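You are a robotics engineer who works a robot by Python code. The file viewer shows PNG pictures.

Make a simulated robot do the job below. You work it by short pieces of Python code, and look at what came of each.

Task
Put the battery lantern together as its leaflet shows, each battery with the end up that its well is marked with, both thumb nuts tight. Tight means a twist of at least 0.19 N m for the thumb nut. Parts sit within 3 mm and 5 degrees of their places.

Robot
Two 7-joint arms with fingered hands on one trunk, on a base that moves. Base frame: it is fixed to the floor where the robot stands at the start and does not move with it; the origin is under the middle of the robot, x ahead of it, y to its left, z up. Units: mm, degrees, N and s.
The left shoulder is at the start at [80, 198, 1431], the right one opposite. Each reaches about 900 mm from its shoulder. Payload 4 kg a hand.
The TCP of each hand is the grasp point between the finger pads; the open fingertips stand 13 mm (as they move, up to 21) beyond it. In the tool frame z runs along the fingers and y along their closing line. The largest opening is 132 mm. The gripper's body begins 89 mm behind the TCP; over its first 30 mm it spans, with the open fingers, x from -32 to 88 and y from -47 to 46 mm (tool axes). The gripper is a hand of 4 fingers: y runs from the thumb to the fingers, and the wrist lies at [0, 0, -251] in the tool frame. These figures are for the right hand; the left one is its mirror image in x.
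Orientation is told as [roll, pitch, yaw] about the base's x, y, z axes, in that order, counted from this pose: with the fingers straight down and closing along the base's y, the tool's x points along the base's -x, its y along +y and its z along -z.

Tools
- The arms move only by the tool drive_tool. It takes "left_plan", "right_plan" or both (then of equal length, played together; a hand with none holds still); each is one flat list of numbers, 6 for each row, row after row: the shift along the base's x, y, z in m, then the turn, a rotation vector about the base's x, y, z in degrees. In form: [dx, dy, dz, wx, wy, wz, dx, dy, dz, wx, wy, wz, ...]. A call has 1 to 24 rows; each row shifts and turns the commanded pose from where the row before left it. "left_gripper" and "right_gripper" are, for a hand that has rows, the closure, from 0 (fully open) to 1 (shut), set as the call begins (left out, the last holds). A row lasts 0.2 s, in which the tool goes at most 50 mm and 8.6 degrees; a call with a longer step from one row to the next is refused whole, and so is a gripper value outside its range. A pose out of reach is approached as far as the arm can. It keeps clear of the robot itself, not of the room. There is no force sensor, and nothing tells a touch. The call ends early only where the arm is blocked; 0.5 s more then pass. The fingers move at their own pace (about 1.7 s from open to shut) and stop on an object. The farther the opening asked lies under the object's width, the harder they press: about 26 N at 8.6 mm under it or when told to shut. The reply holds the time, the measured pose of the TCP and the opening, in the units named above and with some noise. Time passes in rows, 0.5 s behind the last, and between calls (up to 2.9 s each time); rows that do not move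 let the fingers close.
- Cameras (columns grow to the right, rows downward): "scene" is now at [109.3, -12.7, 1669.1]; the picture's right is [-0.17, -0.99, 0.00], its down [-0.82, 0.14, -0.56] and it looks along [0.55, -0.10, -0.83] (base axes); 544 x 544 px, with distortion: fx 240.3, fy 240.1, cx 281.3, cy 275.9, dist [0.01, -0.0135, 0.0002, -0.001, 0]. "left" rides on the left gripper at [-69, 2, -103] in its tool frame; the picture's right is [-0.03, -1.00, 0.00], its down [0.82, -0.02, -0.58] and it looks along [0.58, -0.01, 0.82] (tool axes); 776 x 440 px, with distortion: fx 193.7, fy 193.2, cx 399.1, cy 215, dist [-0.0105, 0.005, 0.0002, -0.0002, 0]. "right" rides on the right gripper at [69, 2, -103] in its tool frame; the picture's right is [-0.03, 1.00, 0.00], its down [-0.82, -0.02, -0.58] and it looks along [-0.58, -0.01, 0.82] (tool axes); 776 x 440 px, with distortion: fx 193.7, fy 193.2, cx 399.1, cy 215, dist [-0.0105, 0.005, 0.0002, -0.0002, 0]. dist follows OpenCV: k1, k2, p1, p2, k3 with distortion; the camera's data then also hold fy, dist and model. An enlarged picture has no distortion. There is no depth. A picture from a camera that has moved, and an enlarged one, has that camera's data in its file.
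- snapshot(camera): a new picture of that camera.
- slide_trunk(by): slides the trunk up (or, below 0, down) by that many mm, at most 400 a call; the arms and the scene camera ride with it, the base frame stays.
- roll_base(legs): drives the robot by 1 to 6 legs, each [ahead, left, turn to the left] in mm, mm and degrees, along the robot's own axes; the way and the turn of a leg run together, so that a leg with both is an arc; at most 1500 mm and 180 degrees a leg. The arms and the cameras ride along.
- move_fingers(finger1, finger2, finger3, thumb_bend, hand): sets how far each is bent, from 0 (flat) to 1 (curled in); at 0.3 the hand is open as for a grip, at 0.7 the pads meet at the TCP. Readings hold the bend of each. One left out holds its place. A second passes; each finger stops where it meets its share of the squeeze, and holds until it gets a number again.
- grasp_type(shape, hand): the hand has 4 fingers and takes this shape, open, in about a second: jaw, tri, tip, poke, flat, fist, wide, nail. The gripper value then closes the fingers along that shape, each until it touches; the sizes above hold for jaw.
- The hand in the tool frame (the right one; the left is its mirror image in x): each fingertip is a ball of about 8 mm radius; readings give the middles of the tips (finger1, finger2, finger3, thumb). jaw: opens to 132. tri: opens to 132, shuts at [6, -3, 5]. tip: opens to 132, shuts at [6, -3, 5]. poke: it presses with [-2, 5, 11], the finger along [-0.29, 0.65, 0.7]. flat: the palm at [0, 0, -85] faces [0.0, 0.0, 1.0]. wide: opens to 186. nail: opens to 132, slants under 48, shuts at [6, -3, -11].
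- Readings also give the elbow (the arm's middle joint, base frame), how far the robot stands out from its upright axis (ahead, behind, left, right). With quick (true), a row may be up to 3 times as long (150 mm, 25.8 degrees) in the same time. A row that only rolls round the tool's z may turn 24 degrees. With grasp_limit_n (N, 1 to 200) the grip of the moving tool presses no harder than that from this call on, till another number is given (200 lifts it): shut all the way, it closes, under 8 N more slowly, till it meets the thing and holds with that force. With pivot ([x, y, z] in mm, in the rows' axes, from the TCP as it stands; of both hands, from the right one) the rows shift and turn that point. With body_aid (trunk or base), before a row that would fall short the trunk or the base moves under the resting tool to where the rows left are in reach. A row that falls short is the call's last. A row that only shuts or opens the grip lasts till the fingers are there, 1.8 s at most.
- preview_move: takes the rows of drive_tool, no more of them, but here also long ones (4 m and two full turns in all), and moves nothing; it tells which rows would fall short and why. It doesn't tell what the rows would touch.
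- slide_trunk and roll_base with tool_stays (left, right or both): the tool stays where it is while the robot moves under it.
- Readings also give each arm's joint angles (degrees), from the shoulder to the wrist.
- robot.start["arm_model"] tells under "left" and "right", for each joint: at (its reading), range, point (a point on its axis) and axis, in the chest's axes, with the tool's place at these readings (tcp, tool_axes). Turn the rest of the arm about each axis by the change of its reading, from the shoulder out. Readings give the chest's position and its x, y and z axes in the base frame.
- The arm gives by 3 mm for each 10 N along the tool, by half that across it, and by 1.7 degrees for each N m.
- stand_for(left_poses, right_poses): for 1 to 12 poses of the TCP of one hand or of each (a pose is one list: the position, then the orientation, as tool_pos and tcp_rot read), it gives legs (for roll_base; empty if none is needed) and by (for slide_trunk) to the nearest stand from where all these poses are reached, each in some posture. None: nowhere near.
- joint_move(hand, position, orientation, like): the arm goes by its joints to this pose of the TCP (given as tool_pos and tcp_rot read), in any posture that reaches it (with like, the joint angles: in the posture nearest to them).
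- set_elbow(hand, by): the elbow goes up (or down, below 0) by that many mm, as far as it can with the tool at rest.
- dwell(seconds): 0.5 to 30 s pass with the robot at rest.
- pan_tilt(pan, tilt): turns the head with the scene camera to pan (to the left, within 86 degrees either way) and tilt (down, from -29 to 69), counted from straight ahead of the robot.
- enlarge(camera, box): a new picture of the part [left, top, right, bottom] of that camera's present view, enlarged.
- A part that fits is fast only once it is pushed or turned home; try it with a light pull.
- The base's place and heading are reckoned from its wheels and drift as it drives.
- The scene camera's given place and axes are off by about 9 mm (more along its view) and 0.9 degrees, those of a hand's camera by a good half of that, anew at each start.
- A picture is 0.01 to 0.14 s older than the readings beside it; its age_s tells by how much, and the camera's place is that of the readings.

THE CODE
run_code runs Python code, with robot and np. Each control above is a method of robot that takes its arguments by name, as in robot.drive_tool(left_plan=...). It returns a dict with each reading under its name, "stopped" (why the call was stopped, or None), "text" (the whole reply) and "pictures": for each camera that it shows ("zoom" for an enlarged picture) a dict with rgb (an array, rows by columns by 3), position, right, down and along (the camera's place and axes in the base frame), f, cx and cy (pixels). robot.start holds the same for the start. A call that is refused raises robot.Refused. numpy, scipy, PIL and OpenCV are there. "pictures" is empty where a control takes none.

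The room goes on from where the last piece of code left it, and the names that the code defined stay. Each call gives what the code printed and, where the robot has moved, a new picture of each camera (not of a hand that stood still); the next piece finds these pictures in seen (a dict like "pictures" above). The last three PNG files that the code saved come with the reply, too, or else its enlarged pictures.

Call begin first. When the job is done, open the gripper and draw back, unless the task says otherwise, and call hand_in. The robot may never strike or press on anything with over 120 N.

Request:
begin()

```text
The code runs in /workdir/runs/start0.
time_s: 0.0
left_tool_pos: [422.7, 398.8, 1006.9]
left_tcp_rot: [-0.1, 0.0, 0.0]
left_opening: 131.9
left_shape: jaw
left_bend: [0.3, 0.3, 0.3, 0.3]
left_fingertips: [[-18.3, 73.6, 4.2], [17.8, 73.8, 5.1], [18.7, -74.0, 4.7], [-17.5, -74.1, 5.3]]
left_joint angles: [30.7, -5.6, 40.7, 83.0, 105.9, 163.9, 165.1]
left_elbow: [174.4, 254.2, 1148.0]
right_tool_pos: [352.2, -293.7, 976.8]
right_tcp_rot: [-0.1, 0.0, 0.0]
right_opening: 132.2
right_shape: jaw
right_bend: [0.3, 0.3, 0.3, 0.3]
right_fingertips: [[18.3, 74.3, 4.3], [-18.1, 74.0, 4.9], [-18.3, -73.7, 5.0], [18.7, -74.1, 5.7]]
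right_joint angles: [19.6, -41.7, 64.8, 85.7, 53.6, -139.5, -56.0]
right_elbow: [68.5, -191.5, 1166.2]
trunk travel left (down, up): [-840.0, 0.0]
robot x, y, heading: [-0.4, 3.4, -0.1]
stands out: [517.0, 275.0, 483.0, 377.0]
chest position: [1.2, 1.2, 1429.3]
chest axes: [[1.0, 0.0, -0.0013], [0.0, 1.0, -0.0004], [0.0013, 0.0004, 1.0]]
head pan, tilt: [-9.8, 56.0]
at 0 s; pictures: scene, right, left
```

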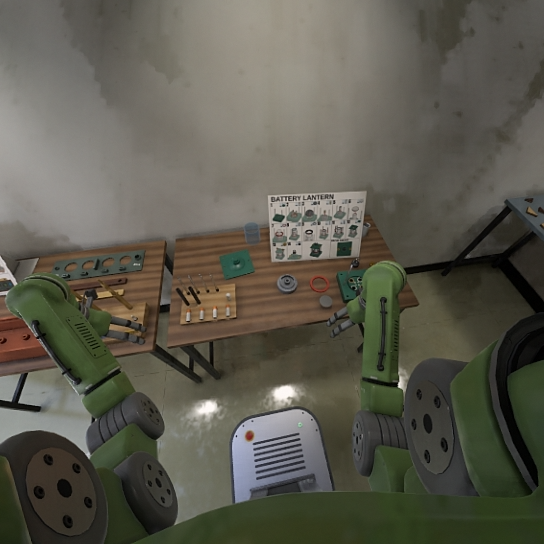

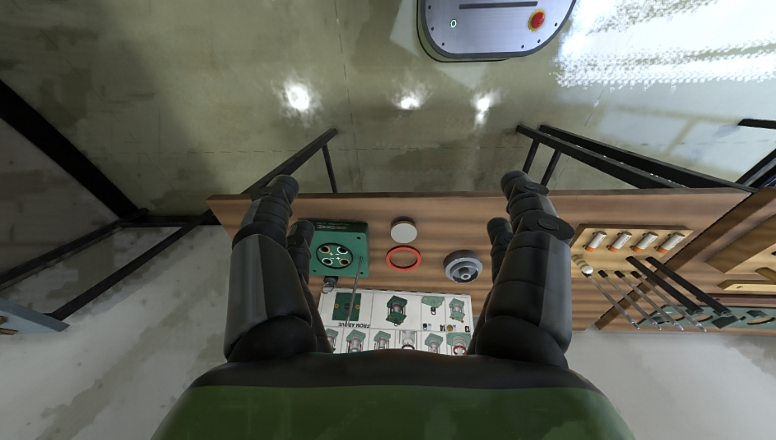

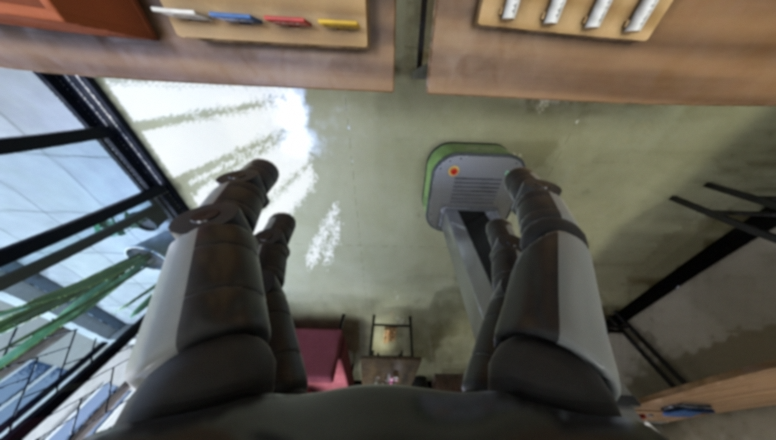

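```python
import pprint
print(robot.start.keys())
pprint.pprint(robot.start['arm_model'])
r=robot.enlarge(camera='scene', box=[262,180,372,270])
print(r['text'])
r2=robot.enlarge(camera='scene', box=[165,240,275,335])
r3=robot.enlarge(camera='scene', box=[265,245,385,325])
```

```text
dict_keys(['stopped', 'text', 'time_s', 'left_tool_pos', 'left_tcp_rot', 'left_opening', 'left_shape', 'left_bend', 'left_fingertips', 'left_joint angles', 'left_elbow', 'right_tool_pos', 'right_tcp_rot', 'right_opening', 'right_shape', 'right_bend', 'right_fingertips', 'right_joint angles', 'right_elbow', 'trunk travel left (down, up)', 'robot x, y, heading', 'stands out', 'chest position', 'chest axes', 'head pan, tilt', 'pictures', 'arm_model'])
{'left': {'at': [30.68, -5.61, 40.74, 83.01, 105.85, 163.89, 165.14],
          'axis': [[-0.0013, -0.0004, 1.0],
                   [0.5102, -0.86, 0.0004],
                   [0.5102, -0.86, 0.0004],
                   [0.5102, -0.86, 0.0004],
                   [-0.7577, -0.4497, -0.4729],
                   [-0.8386, -0.2223, 0.4974],
                   [-0.0032, -0.0005, 1.0]],
          'point': [[78.0, 197.0, 100.4],
                    [78.1, 197.0, 0.3],
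                    [64.2, 188.7, -166.8],
                    [172.8, 253.1, -283.3],
                    [261.4, 305.7, -268.9],
                    [418.7, 399.0, -170.8],
                    [418.9, 399.0, -240.8]],
          'range': [[-107.0, 107.0],
                    [-66.0, 124.0],
                    [-26.0, 95.0],
                    [2.0, 147.0],
                    [-164.0, 164.0],
                    [-164.0, 164.0],
                    [-172.0, 172.0]],
          'slides': [False, False, False, False, False, False, False],
          'tcp': [419.5, 399.1, -422.1],
          'tool_axes': [[-1.0, 0.0001, -0.0032],
                        [0.0001, 1.0, 0.0005],
                        [0.0032, 0.0005, -1.0]]},
 'right': {'at': [19.58, -41.73, 64.77, 85.71, 53.59, -139.54, -55.99],
           'axis': [[0.0013, 0.0004, -1.0],
                    [-0.3351, -0.9422, -0.0008],
                    [-0.3351, -0.9422, -0.0008],
                    [-0.3351, -0.9422, -0.0008],
                    [0.8918, -0.3174, 0.3224],
                    [0.4857, -0.7178, -0.4988],
                    [0.0022, -0.0004, -1.0]],
           'point': [[78.0, -198.1, 100.2],
                     [78.1, -198.0, 0.2],
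                     [-27.1, -160.5, -125.3],
                     [66.3, -193.6, -265.6],
                     [164.3, -228.5, -268.2],
                     [349.3, -294.3, -201.3],
                     [349.5, -294.4, -271.3]],
           'range': [[-107.0, 107.0],
                     [-66.0, 124.0],
                     [-26.0, 95.0],
                     [2.0, 147.0],
                     [-164.0, 164.0],
                     [-164.0, 164.0],
                     [-172.0, 172.0]],
           'slides': [False, False, False, False, False, False, False],
           'tcp': [349.9, -294.4, -452.7],
           'tool_axes': [[-1.0, -0.0003, -0.0022],
                         [-0.0003, 1.0, -0.0004],
                         [0.0022, -0.0004, -1.0]]}}
4.95 times; it has an f, cx and cy of its own
at 0 s; pictures: 002_zoom.png, 003_zoom.png, 004_zoom.png
```

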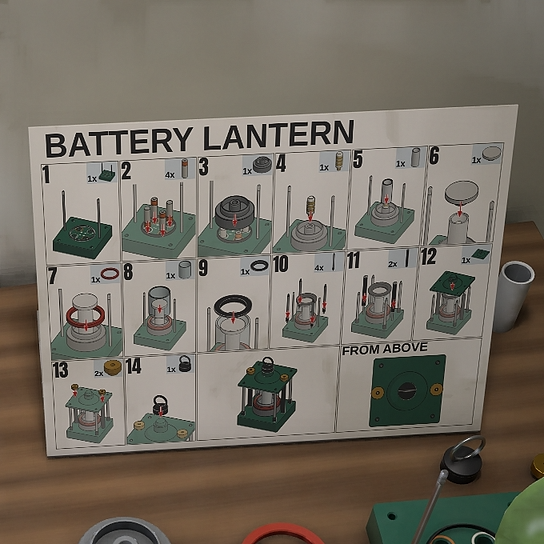

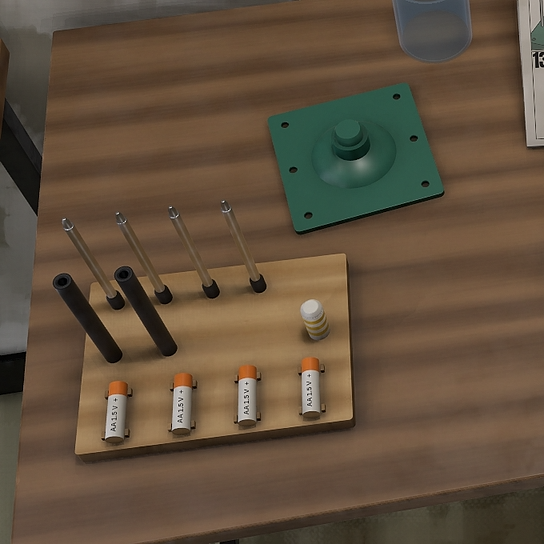

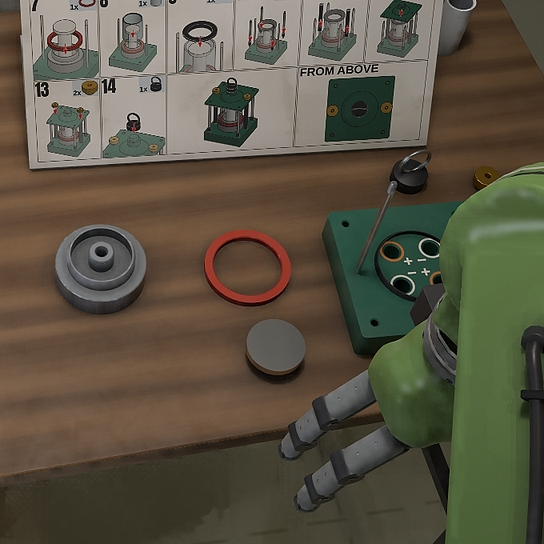

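```python
r=robot.enlarge(camera='scene', box=[267,202,322,245])
r=robot.enlarge(camera='scene', box=[314,198,369,243])
r=robot.enlarge(camera='scene', box=[268,226,322,267])
```

```text
at 0 s; pictures: 005_zoom.png, 006_zoom.png, 007_zoom.png
```

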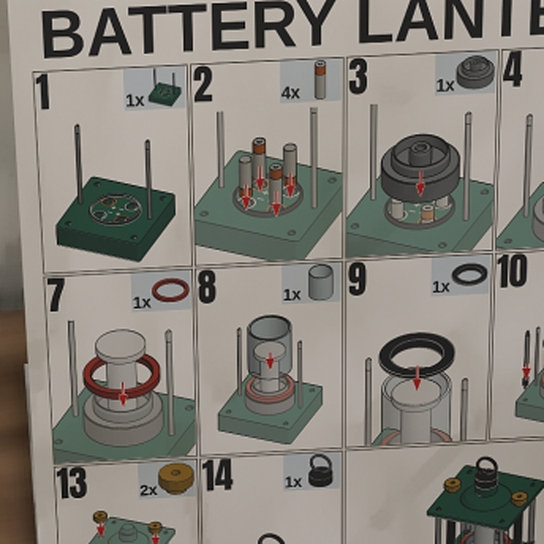

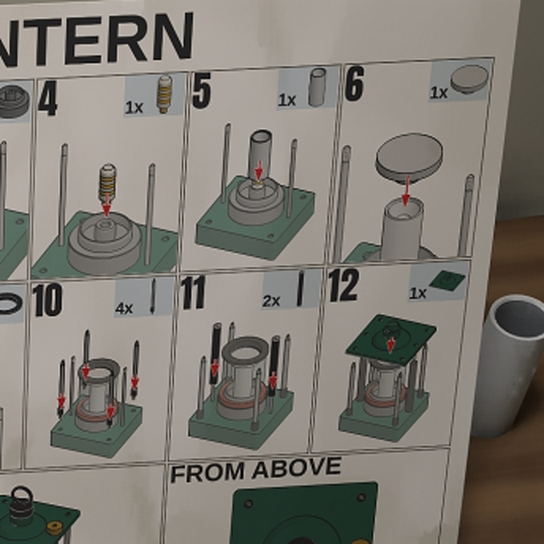

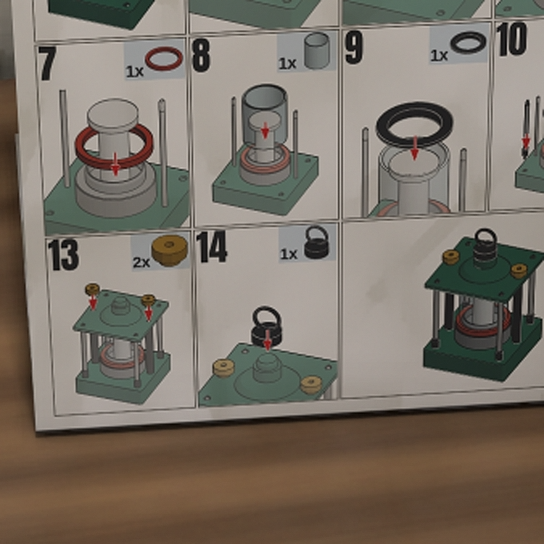

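```python
import cv2
from PIL import Image
from scipy.spatial.transform import Rotation as Rot
P=robot.start['pictures']
for k,v in P.items(): print(k,{a:(b if a!='rgb' else b.shape) for a,b in v.items()})
print({a:(b if a!='rgb' else b.shape) for a,b in r['pictures']['zoom'].items()})
def camR(c): return np.array([c['right'],c['down'],c['along']],float).T
def ray(c,u,v):
    fx=c['f']; fy=c.get('fy',fx)
    if c.get('dist') is not None:
        K=np.array([[fx,0,c['cx']],[0,fy,c['cy']],[0,0,1.]])
        x,y=cv2.undistortPoints(np.array([[[u,v]]],float),K,np.array(c['dist'],float))[0,0]
    else: x,y=(u-c['cx'])/fx,(v-c['cy'])/fy
    d=camR(c)@np.array([x,y,1.]); return np.array(c['position'],float),d/np.linalg.norm(d)
def onz(c,u,v,z):
    o,d=ray(c,u,v); return o+d*(z-o[2])/d[2]
def tri(obs):
    A=np.zeros((3,3));b=np.zeros(3);rs=[]
    for c,u,v in obs:
        o,d=ray(c,u,v);M=np.eye(3)-np.outer(d,d);A+=M;b+=M@o;rs.append((o,M))
    p=np.linalg.solve(A,b); return p,[np.linalg.norm(M@(p-o)) for o,M in rs]
print(tri([(P['scene'],320,283.5),(P['right'],404,258)]))
print(tri([(P['scene'],325.5,301),(P['right'],404,232)]))
print(tri([(P['scene'],167,347),(P['right'],752,190)]))
print(tri([(P['scene'],418,304),(P['right'],207,197)]))
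```

```text
scene {'position': array([ 109.3,  -12.7, 1669.1]), 'right': array([-1.698e-01, -9.855e-01,  6.000e-04]), 'down': array([-0.8179,  0.1406, -0.5579]), 'along': array([ 0.5498, -0.0952, -0.8299]), 'f': 240.3, 'cx': 281.3, 'cy': 275.9, 'fy': 240.1, 'dist': array([ 0.01  , -0.0135,  0.0002, -0.001 ,  0.    ]), 'model': 'radial', 'age_s': 0.077, 'rgb': (544, 544, 3)}
right {'position': array([ 282.9, -290. , 1081. ]), 'right': array([ 0.0264,  0.9997, -0.0018]), 'down': array([ 0.8163, -0.0206,  0.5771]), 'along': array([ 0.5769, -0.0167, -0.8166]), 'f': 193.7, 'cx': 399.1, 'cy': 215.0, 'fy': 193.2, 'dist': array([-0.0105,  0.005 ,  0.0002, -0.0002,  0.    ]), 'model': 'radial', 'age_s': 0.091, 'rgb': (440, 776, 3)}
left {'position': array([ 491.1,  401.4, 1110.7]), 'right': array([ 2.500e-02, -9.997e-01, -4.000e-04]), 'down': array([-0.8157, -0.0206,  0.5783]), 'along': array([-0.5781, -0.0141, -0.8159]), 'f': 193.7, 'cx': 399.1, 'cy': 215.0, 'fy': 193.2, 'dist': array([-0.0105,  0.005 ,  0.0002, -0.0002,  0.    ]), 'model': 'radial', 'age_s': 0.082, 'rgb': (440, 776, 3)}
{'position': array([ 109.3,  -12.7, 1669.1]), 'right': array([-1.698e-01, -9.855e-01,  6.000e-04]), 'down': array([-0.8179,  0.1406, -0.5579]), 'along': array([ 0.5498, -0.0952, -0.8299]), 'f': 2417.6, 'cx': 134.0, 'cy': 568.0, 'age_s': 0.077, 'rgb': (544, 544, 3)}
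(array([ 652.45292555, -286.61529299,  744.43443155]), [np.float64(1.875352061712486), np.float64(1.8753520617124186)])
(array([ 558.45387181, -285.17037667,  752.73751511]), [np.float64(2.876653188940135), np.float64(2.8766531889400535)])
(array([472.77126656, 370.04813942, 748.17043017]), [np.float64(3.331879343906308), np.float64(3.3318793439065546)])
(array([ 466.40404418, -665.12109153,  757.88095584]), [np.float64(7.080203345884989), np.float64(7.080203345885045)])
at 0 s; pictures: none, as the robot has not moved
```

```python
R0=np.diag([-1.,1,-1])
def RPY(r,p,y): return Rot.from_euler('xyz',[r,p,y],degrees=True).as_matrix()@R0
def toRPY(R): return Rot.from_matrix(R@R0.T).as_euler('xyz',degrees=True)
S=dict(robot.start)
def upd(r):
    for k,v in r.items():
        if k not in('pictures',): S[k]=v
    return r
def pose(h): return np.array(S[h+'_tool_pos'],float),RPY(*S[h+'_tcp_rot'])
def show(h):
    print(h,'pos',S[h+'_tool_pos'],'rot',S[h+'_tcp_rot'],'open',S[h+'_opening'],'q',S[h+'_joint angles'],'t',S['time_s'], 'stopped',S.get('stopped'))
r=upd(robot.drive_tool(right_plan=[-0.01,-0.04,0.01,0,0,0]*6))
print(r['text'])
```

```text
time_s: 2.3
left_tool_pos: [422.6, 399.5, 1007.1]
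left_tcp_rot: [-0.1, 0.0, 0.0]
left_opening: 131.9
left_shape: jaw
left_bend: [0.3, 0.3, 0.3, 0.3]
left_fingertips: [[-18.3, 73.6, 4.2], [17.8, 73.8, 5.1], [18.7, -74.0, 4.7], [-17.5, -74.1, 5.3]]
left_joint angles: [30.6, -5.2, 39.7, 83.5, 106.3, 163.4, 165.7]
left_elbow: [174.5, 252.4, 1150.9]
right_tool_pos: [293.6, -533.8, 1034.0]
right_tcp_rot: [0.0, 0.1, 0.0]
right_opening: 132.2
right_shape: jaw
right_bend: [0.3, 0.3, 0.3, 0.3]
right_fingertips: [[18.3, 74.3, 4.3], [-18.1, 74.0, 4.9], [-18.3, -73.7, 5.0], [18.7, -74.1, 5.7]]
right_joint angles: [57.8, -18.0, 70.3, 61.1, 61.4, -149.6, -86.4]
right_elbow: [132.7, -287.9, 1198.9]
right joints allow a turn about the tool's z of: [270.0, -90.0]
trunk travel left (down, up): [-840.0, 0.0]
robot x, y, heading: [-0.4, 3.4, -0.1]
stands out: [517.0, 275.0, 482.0, 618.0]
chest position: [1.9, -1.2, 1433.1]
chest axes: [[1.0, 0.0, -0.0015], [0.0, 1.0, 0.0006], [0.0015, -0.0006, 1.0]]
head pan, tilt: [-9.8, 56.0]
at 2 s; pictures: scene, right
```

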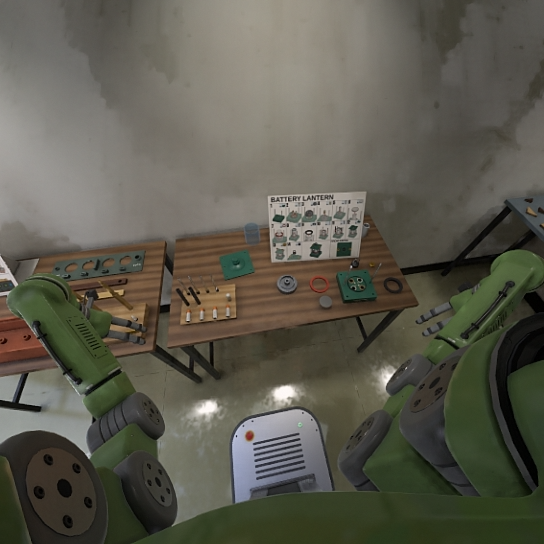

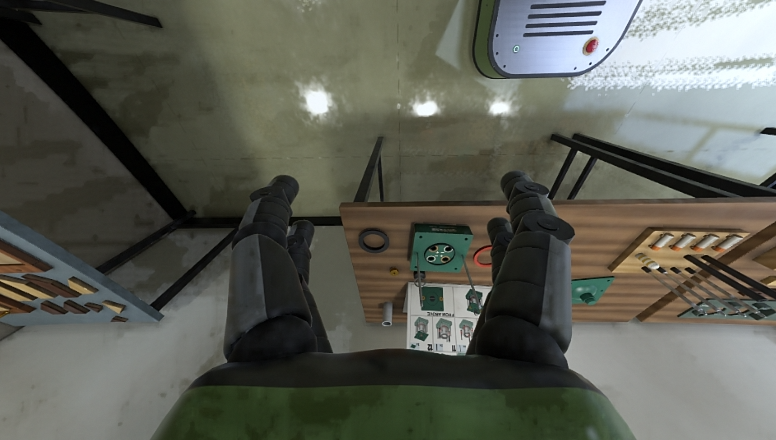

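```python
z1=robot.enlarge(camera='scene', box=[325,225,415,315])['pictures']['zoom']
z2=robot.enlarge(camera='scene', box=[205,205,295,295])['pictures']['zoom']
z3=robot.enlarge(camera='right', box=[345,205,485,345])['pictures']['zoom']
```

```text
at 2 s; pictures: 010_zoom.png, 011_zoom.png, 012_zoom.png
```

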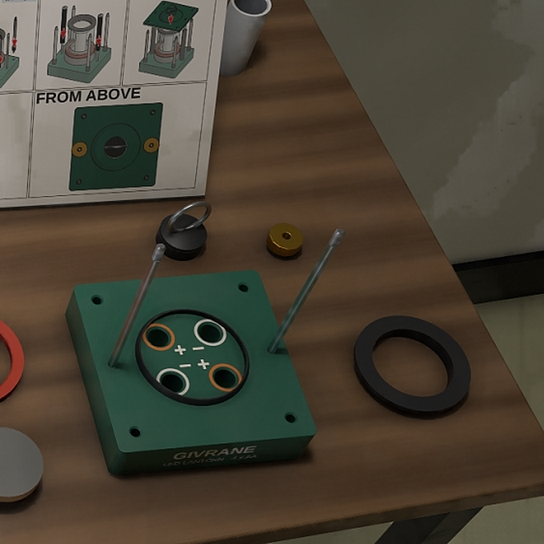

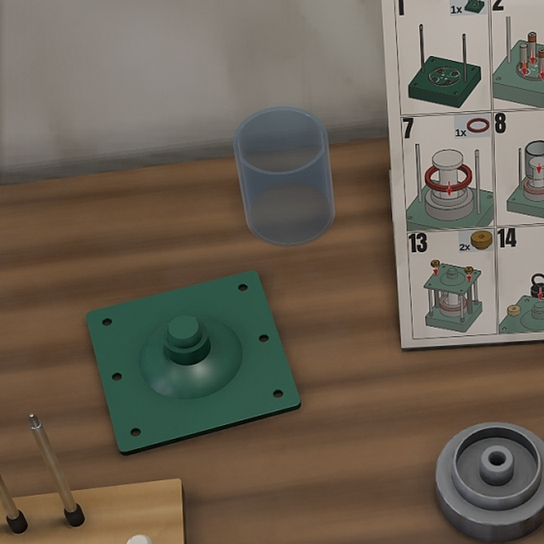

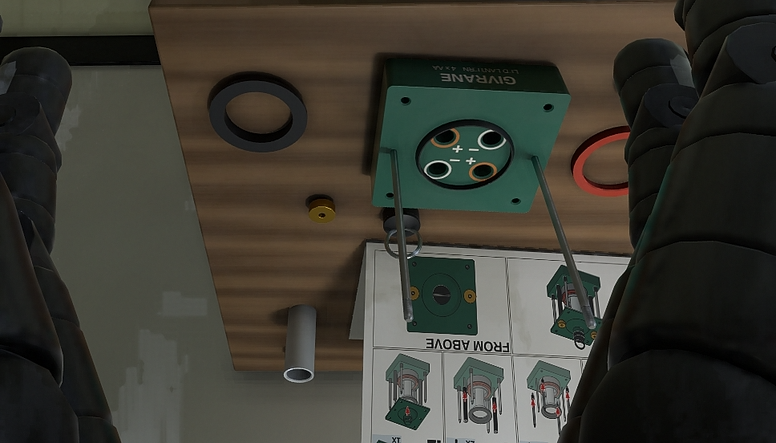

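```python
np.set_printoptions(precision=1,suppress=True,linewidth=160)
sc=seen['scene']
for n,(u,v) in dict(tube=(232,66),nut=(285,244),knob=(181,243),blackring=(413,368),leafR=(206,195)).items(): print(n,onz(z1,u,v,750))
for n,(u,v) in dict(globe=(288,208),top=(192,362),leafL=(403,349),backedge=(100,170),cap=(497,490)).items(): print(n,onz(z2,u,v,750))
print('rod1 tip',tri([(z1,160,249),(z3,592,325)]))
print('rod2 tip',tri([(z1,339,234),(z3,408,318)]))
print('rod1 base',tri([(z1,114,365),(z3,534,158)]))
print('rod2 base',tri([(z1,274,350),(z3,393,151)]))
print('tube top',tri([(z1,252,5),(z3,298,375)]))
print('nut',tri([(z1,286,236),(z3,321,215)]))
print('leaf',tri([(z1,206,195),(z3,365,241)]))
for n,(u,v) in dict(TL=(176,238),TR=(371,215),BR=(418,304),BL=(167,347),bat1=(188,318),bat4=(228,312),led=(229,301)).items(): print(n,onz(sc,u,v,750))
for sh in ['tri','tip','nail','wide','jaw']:
    r=upd(robot.grasp_type(shape=sh,hand='right')); print(sh,r['right_fingertips'],r['right_bend'],r['right_opening'])
```

```text
tube [ 893.7 -582.4  750. ]
nut [ 705.4 -555.6  750. ]
knob [ 720.3 -475.2  750. ]
blackring [ 580.6 -606.1  750. ]
leafR [ 762.8 -511.3  750. ]
globe [967.6 -12.5 750. ]
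top [818.   79.1 750. ]
leafL [802.4 -86.8 750. ]
backedge [1039.5  143.7  750. ]
cap [ 660.9 -136.3  750. ]
rod1 tip (array([ 604.4, -375.1,  927.1]), [np.float64(3.838591387531138), np.float64(3.8385913875311424)])
rod2 tip (array([ 596.5, -493.1,  925.8]), [np.float64(3.555776631583028), np.float64(3.5557766315828654)])
rod1 base (array([ 604.3, -375.5,  784.9]), [np.float64(2.6633076625003476), np.float64(2.663307662500259)])
rod2 base (array([ 596.3, -493.4,  783.4]), [np.float64(1.4799217562604576), np.float64(1.4799217562606342)])
tube top (array([ 905.4, -588. ,  813.4]), [np.float64(3.486043498533444), np.float64(3.4860434985336113)])
nut (array([ 710.6, -557.7,  756.5]), [np.float64(2.361764329172221), np.float64(2.361764329171952)])
leaf (array([ 766.8, -514.7,  746.9]), [np.float64(1.7856693098599659), np.float64(1.7856693098598908)])
TL [1044.1  375.6  750. ]
TR [1037.4 -680.5  750. ]
BR [ 477.3 -671.3  750. ]
BL [469.5 369.6 750. ]
bat1 [578.7 295.6 750. ]
bat4 [577.8 132.  750. ]
led [629.3 125.3 750. ]
tri [[18.3, 74.3, 4.3], [-18.1, 74.0, 4.9], [-18.3, -73.7, 5.0], [18.7, -74.1, 5.7]] [0.3, 0.3, 0.3, 0.3] 132.2
tip [[18.3, 74.3, 4.3], [-18.1, 74.0, 4.9], [-18.3, -73.7, 5.0], [18.7, -74.1, 5.7]] [0.3, 0.3, 0.3, 0.3] 132.2
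nail [[18.3, 74.3, 4.3], [-18.1, 74.0, 4.9], [-18.3, -73.7, 5.0], [18.7, -74.1, 5.7]] [0.3, 0.3, 0.3, 0.3] 132.2
wide [[17.2, 99.9, -10.8], [-18.0, 100.0, -11.2], [-18.9, -99.7, -10.6], [17.7, -100.1, -14.8]] [0.04, 0.04, 0.04, 0.0] 182.7
jaw [[18.2, 74.6, 4.9], [-18.1, 75.3, 4.4], [-18.4, -75.6, 4.5], [18.0, -74.2, 5.0]] [0.29, 0.29, 0.29, 0.18] 131.5
at 7 s; pictures: scene
```

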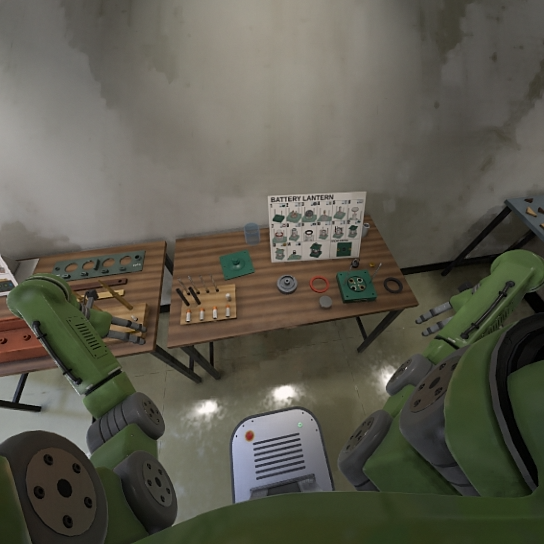

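```python
FT={}
for sh in ['jaw','tri','tip','nail']:
    r=upd(robot.grasp_type(shape=sh,hand='right'))
    for g in [0.3,0.5,0.6,0.7,0.8,0.85,0.9,0.95,1.0]:
        r=upd(robot.drive_tool(right_plan=[0]*6,right_gripper=g))
        FT[sh,g]=np.array(r['right_fingertips'])
        print(sh,g,r['right_fingertips'],r['right_bend'],r['right_opening'])
print(r['text'])
```

```text
jaw 0.3 [[17.8, 53.4, 4.7], [-17.8, 52.6, 5.8], [-17.8, -53.0, 5.4], [18.3, -53.6, 5.7]] [0.43, 0.43, 0.43, 0.44] 89.0
jaw 0.5 [[18.2, 39.7, 4.5], [-17.8, 39.9, 5.9], [-18.5, -40.4, 5.0], [18.5, -41.7, 5.9]] [0.51, 0.51, 0.51, 0.5] 65.1
jaw 0.6 [[17.9, 33.2, 4.7], [-17.6, 33.4, 5.0], [-18.5, -32.3, 5.7], [17.9, -33.3, 4.5]] [0.55, 0.55, 0.55, 0.55] 49.6
jaw 0.7 [[17.9, 26.2, 4.6], [-17.3, 25.9, 4.5], [-17.9, -26.7, 5.4], [18.4, -27.7, 5.0]] [0.59, 0.59, 0.59, 0.58] 37.4
jaw 0.8 [[17.6, 18.7, 5.3], [-19.0, 18.4, 5.2], [-18.5, -18.1, 4.6], [18.1, -19.3, 4.4]] [0.63, 0.63, 0.63, 0.62] 24.4
jaw 0.85 [[18.4, 17.7, 5.3], [-18.5, 16.4, 5.7], [-18.0, -16.3, 5.3], [17.9, -16.3, 6.2]] [0.64, 0.64, 0.64, 0.65] 18.1
jaw 0.9 [[18.3, 13.7, 5.3], [-18.4, 14.1, 5.2], [-18.7, -13.8, 5.3], [18.8, -14.2, 5.1]] [0.66, 0.66, 0.66, 0.66] 13.1
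jaw 0.95 [[17.5, 6.7, 4.3], [-18.0, 6.5, 3.5], [-17.8, -7.9, 3.8], [18.1, -9.5, 4.3]] [0.71, 0.71, 0.7, 0.68] 5.2
jaw 1.0 [[18.7, 4.8, 4.7], [-18.1, 4.8, 5.8], [-17.8, -5.2, 5.0], [18.0, -4.1, 5.4]] [0.71, 0.71, 0.71, 0.7] 0.2
tri 0.3 [[18.3, 51.7, 5.1], [-17.9, 51.8, 4.8], [-18.1, -53.2, 5.5], [18.5, -54.6, 5.5]] [0.43, 0.43, 0.43, 0.43] 88.6
tri 0.5 [[17.8, 40.4, 6.0], [-17.8, 40.3, 4.5], [-18.7, -39.7, 5.7], [18.0, -41.1, 5.3]] [0.51, 0.51, 0.51, 0.5] 65.0
tri 0.6 [[18.1, 33.1, 5.1], [-17.2, 34.3, 4.5], [-17.5, -33.4, 5.5], [18.6, -34.5, 4.4]] [0.55, 0.54, 0.55, 0.54] 51.2
tri 0.7 [[17.7, 26.4, 5.5], [-17.6, 27.3, 5.0], [-18.2, -26.6, 4.9], [18.2, -26.6, 5.4]] [0.58, 0.58, 0.58, 0.58] 39.1
tri 0.8 [[18.2, 19.4, 5.2], [-18.2, 20.0, 3.9], [-18.0, -20.0, 3.8], [18.0, -19.8, 4.4]] [0.63, 0.63, 0.63, 0.62] 27.2
tri 0.85 [[18.2, 16.7, 5.3], [-18.3, 15.6, 5.6], [-17.9, -16.1, 4.9], [18.1, -17.5, 4.6]] [0.65, 0.65, 0.65, 0.64] 19.3
tri 0.9 [[18.4, 11.9, 3.8], [-17.4, 11.6, 4.4], [-18.5, -12.9, 3.7], [18.0, -14.2, 4.7]] [0.68, 0.68, 0.68, 0.66] 13.5
tri 0.95 [[18.2, 9.9, 5.1], [-18.7, 10.5, 4.4], [-18.1, -10.5, 4.2], [18.7, -9.9, 5.3]] [0.69, 0.69, 0.69, 0.68] 6.9
tri 1.0 [[17.2, 5.0, 4.3], [-17.6, 3.3, 4.0], [-18.2, -5.0, 4.8], [18.5, -4.8, 4.1]] [0.71, 0.72, 0.71, 0.7] 0.1
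tip 0.3 [[17.9, 52.7, 4.4], [-17.3, 53.3, 4.9], [-18.2, -54.6, 4.6], [17.1, -54.2, 5.1]] [0.43, 0.43, 0.42, 0.44] 87.8
tip 0.5 [[17.5, 39.1, 5.2], [-18.1, 39.6, 4.8], [-18.3, -38.7, 4.9], [18.3, -40.3, 5.0]] [0.51, 0.51, 0.51, 0.51] 63.4
tip 0.6 [[18.4, 32.8, 4.6], [-17.5, 33.5, 4.9], [-17.3, -32.6, 4.9], [18.6, -33.9, 4.3]] [0.55, 0.55, 0.55, 0.54] 52.2
tip 0.7 [[18.1, 27.0, 4.2], [-18.4, 26.6, 5.4], [-18.5, -26.7, 4.6], [18.3, -27.6, 5.0]] [0.59, 0.59, 0.59, 0.58] 39.8
tip 0.8 [[17.1, 21.4, 4.3], [-18.4, 21.1, 5.0], [-18.5, -21.2, 5.0], [17.9, -21.6, 5.6]] [0.62, 0.62, 0.62, 0.62] 25.9
tip 0.85 [[18.3, 16.7, 5.0], [-17.5, 16.2, 5.5], [-17.7, -16.9, 5.3], [18.3, -17.9, 5.2]] [0.65, 0.65, 0.65, 0.64] 20.4
tip 0.9 [[18.2, 12.0, 3.6], [-17.9, 12.0, 4.7], [-18.1, -11.7, 4.0], [17.9, -14.4, 5.0]] [0.68, 0.68, 0.68, 0.66] 13.2
tip 0.95 [[18.7, 9.4, 5.7], [-17.4, 9.6, 5.5], [-18.4, -9.3, 4.9], [17.4, -10.9, 4.6]] [0.7, 0.69, 0.69, 0.68] 6.9
tip 1.0 [[18.1, 5.9, 3.9], [-17.6, 5.3, 3.1], [-18.2, -4.6, 4.6], [18.7, -5.4, 4.2]] [0.71, 0.71, 0.72, 0.7] 0.4
nail 0.3 [[18.2, 53.7, 4.9], [-17.5, 53.1, 6.0], [-18.4, -53.4, 5.8], [18.1, -54.5, 4.8]] [0.43, 0.43, 0.43, 0.43] 89.3
nail 0.5 [[17.9, 39.7, 0.6], [-17.9, 39.2, 0.0], [-17.5, -39.5, 1.3], [17.8, -40.6, 0.9]] [0.51, 0.52, 0.51, 0.45] 66.5
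nail 0.6 [[17.3, 31.8, -8.4], [-18.4, 32.3, -7.5], [-18.2, -31.2, -7.7], [17.9, -34.1, -6.0]] [0.58, 0.58, 0.58, 0.4] 52.2
nail 0.7 [[17.9, 28.2, -10.9], [-18.3, 27.8, -10.8], [-18.0, -27.6, -10.7], [18.1, -27.8, -11.2]] [0.62, 0.62, 0.62, 0.47] 40.7
nail 0.8 [[18.1, 20.2, -11.1], [-17.5, 19.6, -11.3], [-18.5, -20.1, -10.1], [18.5, -21.3, -11.0]] [0.68, 0.68, 0.68, 0.51] 25.2
nail 0.85 [[17.8, 15.9, -12.1], [-17.9, 16.1, -11.9], [-17.8, -15.4, -11.6], [17.7, -18.4, -11.4]] [0.71, 0.71, 0.71, 0.53] 18.5
nail 0.9 [[18.0, 11.9, -11.9], [-18.6, 12.3, -11.2], [-18.4, -13.2, -10.7], [18.6, -14.0, -12.1]] [0.72, 0.72, 0.72, 0.56] 11.8
nail 0.95 [[17.4, 9.2, -11.4], [-17.2, 9.1, -12.0], [-18.3, -8.6, -11.7], [18.3, -10.5, -11.4]] [0.74, 0.74, 0.74, 0.59] 5.3
nail 1.0 [[17.5, 5.9, -12.3], [-18.3, 4.6, -11.5], [-18.3, -5.1, -12.1], [17.9, -5.3, -12.1]] [0.76, 0.76, 0.76, 0.87] 0.1
time_s: 49.1
left_tool_pos: [422.6, 399.8, 1007.1]
left_tcp_rot: [-0.1, 0.0, 0.0]
left_opening: 131.9
left_shape: jaw
left_bend: [0.3, 0.3, 0.3, 0.3]
left_fingertips: [[-18.3, 73.6, 4.2], [17.8, 73.8, 5.1], [18.7, -74.0, 4.7], [-17.5, -74.1, 5.3]]
left_joint angles: [30.6, -5.2, 39.7, 83.5, 106.3, 163.4, 165.7]
left_elbow: [174.5, 252.4, 1150.9]
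right_tool_pos: [293.7, -534.0, 1034.4]
right_tcp_rot: [0.0, 0.1, 0.0]
right_opening: 0.1
right_shape: nail
right_bend: [0.76, 0.76, 0.76, 0.87]
right_fingertips: [[17.5, 5.9, -12.3], [-18.3, 4.6, -11.5], [-18.3, -5.1, -12.1], [17.9, -5.3, -12.1]]
right_joint angles: [57.9, -17.9, 70.3, 61.0, 61.5, -149.6, -86.4]
right_elbow: [132.7, -287.9, 1198.9]
right joints allow a turn about the tool's z of: [270.0, -90.0]
trunk travel left (down, up): [-840.0, 0.0]
robot x, y, heading: [-0.4, 3.4, -0.1]
stands out: [517.0, 275.0, 482.0, 596.0]
chest position: [1.9, -0.8, 1433.1]
chest axes: [[1.0, 0.0, -0.0015], [0.0, 1.0, 0.0003], [0.0015, -0.0003, 1.0]]
head pan, tilt: [-9.8, 56.0]
at 49 s; pictures: scene, right
```

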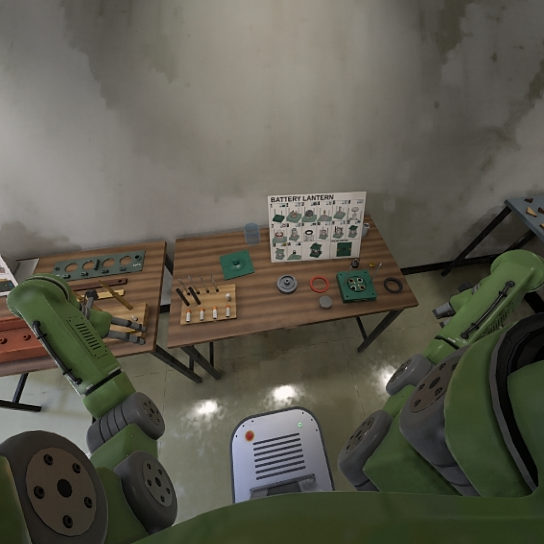

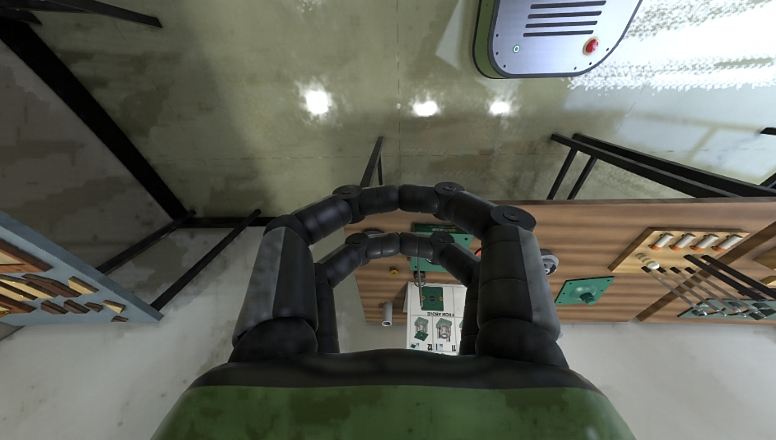

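```python
r=upd(robot.grasp_type(shape='jaw',hand='right'))
r=upd(robot.drive_tool(right_plan=[0]*6,right_gripper=0.85))
z=robot.enlarge(camera='right', box=[300,130,500,280])
z=robot.enlarge(camera='scene', box=[405,250,495,340])
z=robot.enlarge(camera='scene', box=[70,280,160,370])
AM=robot.start['arm_model']
def fk(h,q,full=False):
    m=AM[h]; R=np.eye(3); t=np.zeros(3); pts=[];axs=[]
    for i in range(7):
        a=np.array(m['axis'][i]);a=a/np.linalg.norm(a);p=np.array(m['point'][i])
        pts.append(R@p+t);axs.append(R@a)
        Ri=Rot.from_rotvec(a*np.radians(q[i]-m['at'][i])).as_matrix()
        t=R@(p-Ri@p)+t;R=R@Ri
    pos=R@np.array(m['tcp'])+t; Rt=R@np.array(m['tool_axes']).T
    return (pos,Rt,np.array(pts),np.array(axs)) if full else (pos,Rt)
def chest(): return np.array(S['chest position']),np.array(S['chest axes']).T
cp,cR=chest(); p,R=fk('right',S['right_joint angles']); print(cp+cR@p,toRPY(cR@R)); show('right')
```

```text
[ 291.4 -535.5 1035.8] [ 0. -0. -0.]
right pos [293.7, -534.0, 1034.4] rot [0.0, 0.1, 0.0] open 17.2 q [57.9, -17.9, 70.3, 61.0, 61.5, -149.6, -86.4] t 52.8 stopped None
at 53 s; pictures: scene, right, 062_zoom.png, 063_zoom.png, 064_zoom.png
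```

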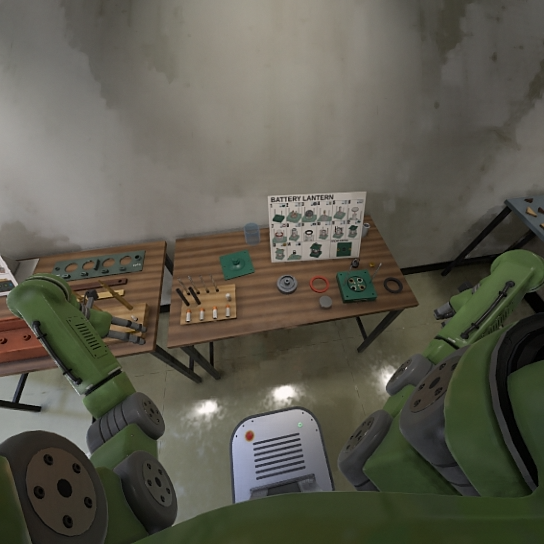

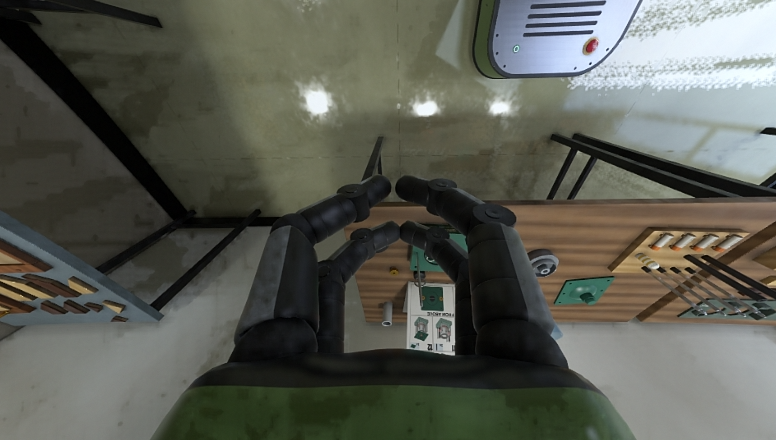

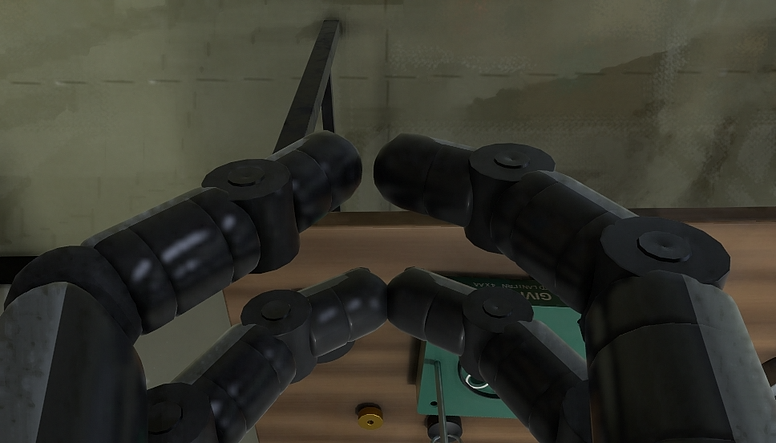

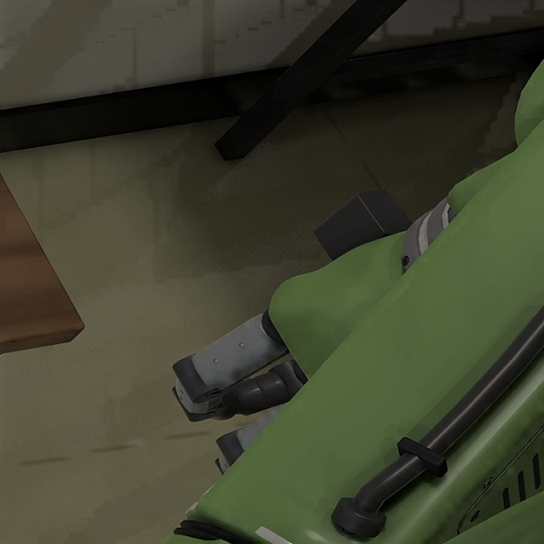

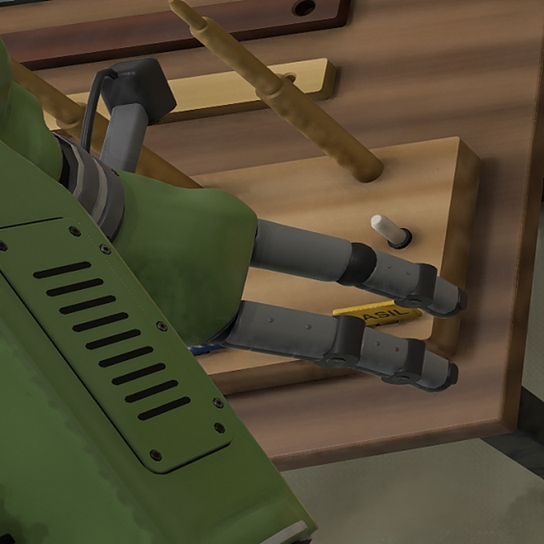

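```python
print(S['right_fingertips'],S['right_bend'])
r=upd(robot.dwell(seconds=1)); print(S['right_fingertips'],S['right_bend'],S['right_opening'])
z=robot.enlarge(camera='right', box=[335,160,465,234])['pictures']['zoom']; print(z['f'],z['cx'],z['cy'])
r=upd(robot.drive_tool(right_plan=[0]*6,right_gripper=0.7));print(S['right_fingertips'],S['right_bend'],S['right_opening'])
r=upd(robot.dwell(seconds=1)); print(S['right_fingertips'],S['right_bend'],S['right_opening'])
z=robot.enlarge(camera='right', box=[335,160,465,234])['pictures']['zoom']
```

```text
[[18.1, 7.9, 2.6], [-18.3, 8.7, 3.5], [-17.6, -9.0, 2.6], [18.1, -14.4, 2.8]] [0.71, 0.7, 0.7, 0.64]
[[17.2, 17.4, 5.4], [-18.1, 18.2, 4.8], [-17.6, -18.0, 5.8], [17.8, -18.3, 5.0]] [0.64, 0.64, 0.64, 0.64] 19.5
1152.7 382.2 328.7
[[18.2, 27.5, 4.6], [-18.4, 28.0, 4.6], [-17.7, -28.2, 6.1], [17.9, -28.5, 5.6]] [0.58, 0.58, 0.58, 0.58] 38.7
[[18.2, 27.5, 4.6], [-18.4, 28.0, 4.6], [-17.7, -28.2, 6.1], [17.9, -28.5, 5.6]] [0.58, 0.58, 0.58, 0.58] 38.8
at 56 s; pictures: scene, right, 067_zoom.png, 070_zoom.png
```

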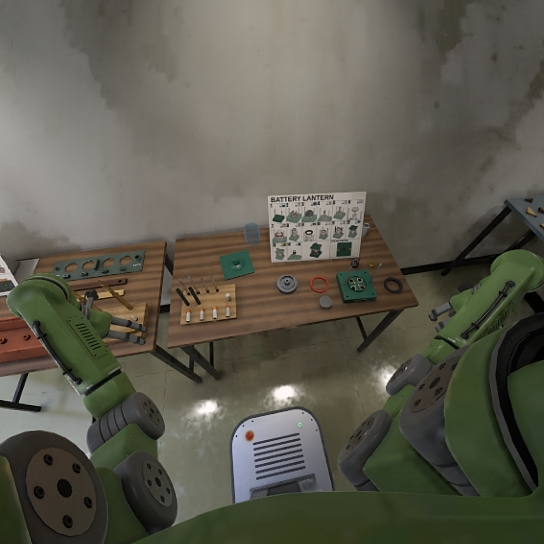

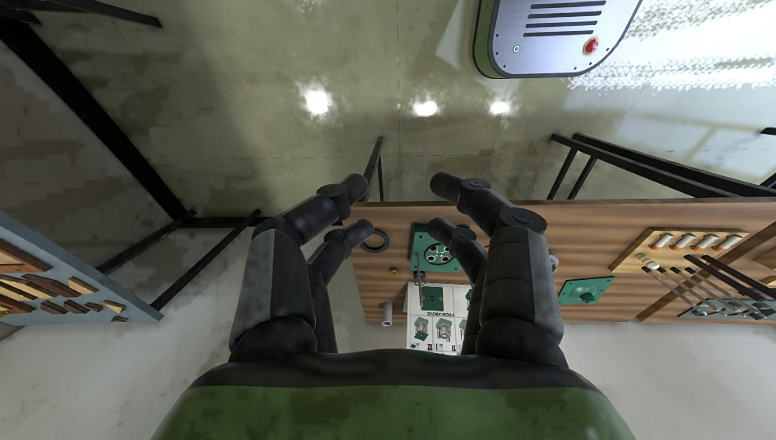

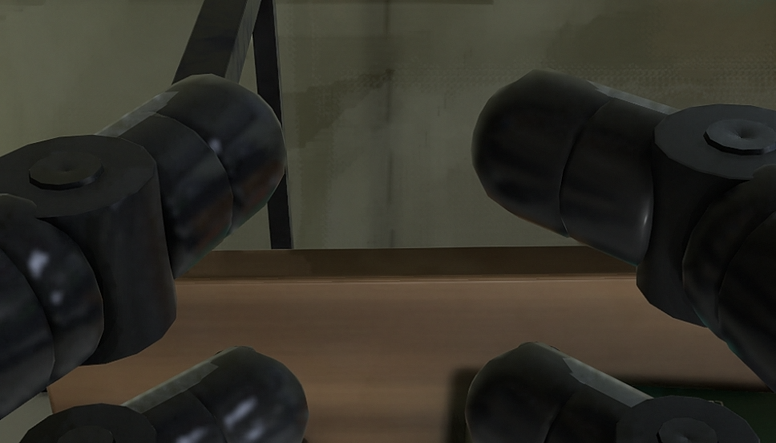

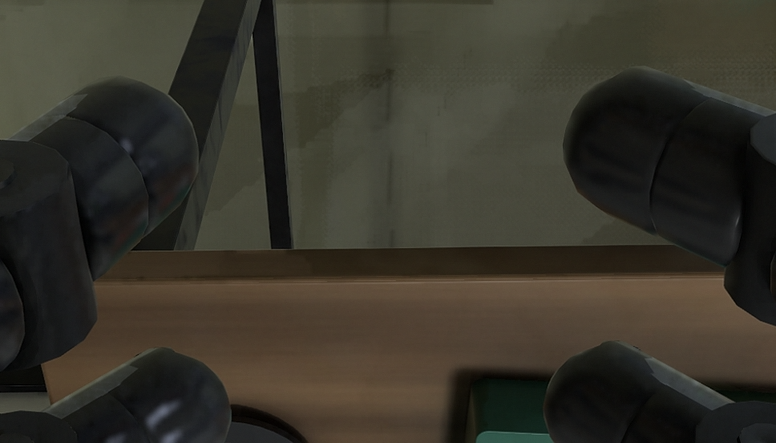

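```python
from scipy.optimize import least_squares
def rv(R): return Rot.from_matrix(R).as_rotvec(degrees=True)
def rm(v): return Rot.from_rotvec(np.array(v,float),degrees=True).as_matrix()
def mkrows(dp,dw,step=35,rstep=7,ease=True):
    dp=np.array(dp,float);dw=np.array(dw,float)
    n=max(1,int(np.ceil(max(np.linalg.norm(dp)/step,np.linalg.norm(dw)/rstep)-1e-6)))
    w=np.ones(n)
    if ease and n>=3: w=np.r_[0.4,np.ones(n-1),0.4,0.2]
    w=w/w.sum()
    return [list(np.r_[dp*a/1000,dw*a]) for a in w]
def play(h,rows,**kw):
    r=None
    for i in range(0,len(rows),24):
        flat=[float(x) for row in rows[i:i+24] for x in row]
        r=upd(robot.drive_tool(**{h+'_plan':flat},**kw))
        kw.pop(h+'_gripper',None)
        if r['stopped']:
            print('STOPPED',r['stopped']); break
        ex=[l for l in r['text'].split('\n') if 'short' in l or 'block' in l]
        if ex: print('NOTE',ex); break
    return r
def rel(h,dp=(0,0,0),dw=(0,0,0),step=35,rstep=7,**kw): return play(h,mkrows(dp,dw,step,rstep),**kw)
def goto(h,p,R=None,step=35,rstep=7,fix=1,tol=0.4,**kw):
    p=np.array(p,float); p0,Rc=pose(h)
    if R is None: R=Rc
    r=rel(h,p-p0,rv(R@Rc.T),step,rstep,**kw)
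    for i in range(fix):
        if r['stopped']: break
        p0,Rc=pose(h); e=p-p0; w=rv(R@Rc.T)
        if np.linalg.norm(e)>12 or np.linalg.norm(w)>4: print('FAR OFF',e,w); break
        if np.linalg.norm(e)<tol and np.linalg.norm(w)<0.2: break
        r=rel(h,e,w)
    return r
def prev(h,*poses):
    p0,Rc=pose(h); flat=[]
    for p,R in poses:
        p=np.array(p,float); flat+=list(np.r_[(p-p0)/1000,rv(R@Rc.T)]); p0,Rc=p,R
    t=robot.preview_move(**{h+'_plan':[float(x) for x in flat]})['text']; print(t); return t
def grip(h,g,lim=None,wait=3):
    kw={h+'_gripper':g}
    if lim: kw['grasp_limit_n']=lim
    r=upd(robot.drive_tool(**{h+'_plan':[0]*6},**kw))
    if wait: r=upd(robot.dwell(seconds=max(0.5,wait*0.25)))
    print('open',S[h+'_opening'],'tips',S[h+'_fingertips'],S[h+'_bend']); return r
def ik(h,p,R,q0=None,cp=None,cR=None,w=0.02):
    if cp is None: cp,cR=chest()
    if cR is None: cR=np.eye(3)
    rg=np.array(AM[h]['range']); q0=np.clip(np.array(S[h+'_joint angles'] if q0 is None else q0,float),rg[:,0]+1,rg[:,1]-1)
    pl=cR.T@(np.array(p)-cp);Rl=cR.T@R
    def f(q):
        a,b=fk(h,q); return np.r_[a-pl,5*rv(b@Rl.T),w*(q-q0)]
    s=least_squares(f,q0,bounds=(rg[:,0],rg[:,1])); return s.x,np.linalg.norm(s.fun[:6])
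print(ik('left',[280,420,1130],RPY(0,0,180),q0=[50,-18,70,61,61,-149,-86]))
print(ik('left',[280,420,1130],RPY(0,0,180),q0=[50,-18,70,61,-61,149,86]))
print(ik('left',[280,420,1130],RPY(0,0,180)))
prev('left',([280,420,1130],RPY(0,0,0)))
prev('left',([300,450,1080],RPY(0,0,90)),([280,420,1130],RPY(0,0,179)))
prev('left',([300,450,1080],RPY(0,0,-90)),([280,420,1130],RPY(0,0,-179)))
```

```text
(array([  48.2,  -52.8,   95. ,   79.6,   74.3, -164. ,  -63.9]), np.float64(26.666059568097804))
(array([107. ,  39.7,  63.9, 147. , -96.7, 164. ,  79.5]), np.float64(284.1621478818679))
(array([ 48.2, -52.8,  95. ,  79.6, 105.7, 164. , -32.5]), np.float64(26.647812083087313))
left hand would fall short: row 1 (row 1: the arm would meet the robot's body; short by 72.0 mm and 0.0 degrees; no clear posture reaches the last pose from here; it does with the base -200.0 mm ahead and 0.0 to the left; it does with the tool turned by [0.0, -15.0, 0.0] degrees about the base axes; with body_aid the robot looks for a place from which the rows are in reach)
left fingertips at the last pose, as now bent (base frame): [[297.0, 494.0, 1126.0], [261.0, 494.0, 1126.0], [261.0, 346.0, 1125.0], [297.0, 346.0, 1125.0]]
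left hand would fall short: row 1, 2 (row 1: joint 6, 7 at its end (1 is at the shoulder); short by 135.0 mm and 81.0 degrees; no clear posture reaches the last pose from here; it does with the base -200.0 mm ahead and 0.0 to the left; it does with the tool turned by [0.0, -15.0, 0.0] degrees about the base axes; with body_aid the robot looks for a place from which the rows are in reach)
left fingertips at the last pose, as now bent (base frame): [[259.0, 346.0, 1126.0], [295.0, 345.0, 1126.0], [298.0, 493.0, 1125.0], [262.0, 494.0, 1125.0]]
left hand would fall short: row 2 (row 2: the arm would meet the robot's body; short by 51.0 mm and 73.0 degrees; no clear posture reaches the last pose from here; it does with the base -200.0 mm ahead and 0.0 to the left; it does with the tool turned by [0.0, -15.0, 0.0] degrees about the base axes; with body_aid the robot looks for a place from which the rows are in reach)
left fingertips at the last pose, as now bent (base frame): [[262.0, 345.0, 1126.0], [298.0, 346.0, 1126.0], [295.0, 494.0, 1125.0], [259.0, 493.0, 1125.0]]
at 56 s; pictures: scene
```

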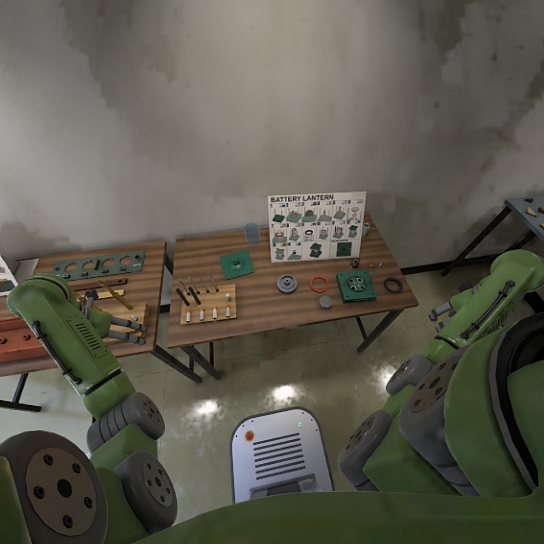

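```python
t=prev('left',([80,560,980],RPY(0,0,40)))
t=prev('left',([80,560,980],RPY(0,0,0)))
t=prev('left',([80,560,980],RPY(0,0,-40)))
```

```text
every row is in reach
left fingertips at the last pose, as now bent (base frame): [[45.0, 628.0, 976.0], [17.0, 605.0, 976.0], [112.0, 491.0, 975.0], [140.0, 515.0, 975.0]]
every row is in reach
left fingertips at the last pose, as now bent (base frame): [[97.0, 634.0, 976.0], [61.0, 634.0, 976.0], [61.0, 486.0, 975.0], [97.0, 486.0, 975.0]]
every row is in reach
left fingertips at the last pose, as now bent (base frame): [[140.0, 605.0, 976.0], [112.0, 628.0, 976.0], [17.0, 515.0, 975.0], [45.0, 491.0, 975.0]]
at 56 s; pictures: scene
```

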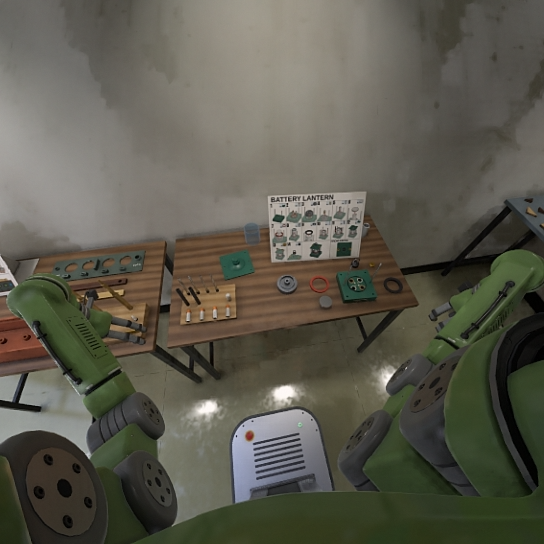

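```python
r=goto('left',[80,560,980],RPY(0,0,0),fix=0); show('left')
r=upd(robot.roll_base(legs=[[170,-80,0]])); print(r['text'])
r=upd(robot.pan_tilt(pan=-10,tilt=58))
```

```text
left pos [79.9, 560.0, 979.8] rot [-0.2, 0.0, 0.0] open 131.9 q [90.2, -17.4, 48.3, 81.7, 120.0, 147.9, 119.8] t 58.6 stopped None
time_s: 60.7
left_tool_pos: [246.8, 481.6, 978.5]
left_tcp_rot: [0.0, 0.0, 0.3]
left_opening: 131.9
left_shape: jaw
left_bend: [0.3, 0.3, 0.3, 0.3]
left_fingertips: [[-18.3, 73.6, 4.2], [17.8, 73.8, 5.1], [18.7, -74.0, 4.7], [-17.5, -74.1, 5.3]]
left_joint angles: [90.1, -17.4, 48.3, 81.7, 119.9, 147.9, 119.9]
left_elbow: [247.7, 185.5, 1146.6]
right_tool_pos: [466.5, -613.3, 1035.1]
right_tcp_rot: [-0.1, 0.2, 0.3]
right_opening: 38.8
right_shape: jaw
right_bend: [0.58, 0.58, 0.58, 0.58]
right_fingertips: [[18.2, 27.5, 4.6], [-18.4, 28.0, 4.6], [-17.7, -28.2, 6.1], [17.9, -28.5, 5.6]]
right_joint angles: [57.8, -17.8, 70.2, 61.0, 61.4, -149.6, -86.3]
right_elbow: [305.5, -364.0, 1197.0]
trunk travel left (down, up): [-842.0, -2.0]
robot x, y, heading: [167.8, -80.8, 0.1]
stands out: [346.0, 275.0, 642.0, 601.0]
chest position: [171.0, -79.8, 1433.3]
chest axes: [[1.0, 0.0053, -0.0023], [-0.0053, 1.0, 0.001], [0.0023, -0.001, 1.0]]
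head pan, tilt: [-9.8, 56.0]
at 62 s; pictures: scene, right, left
```

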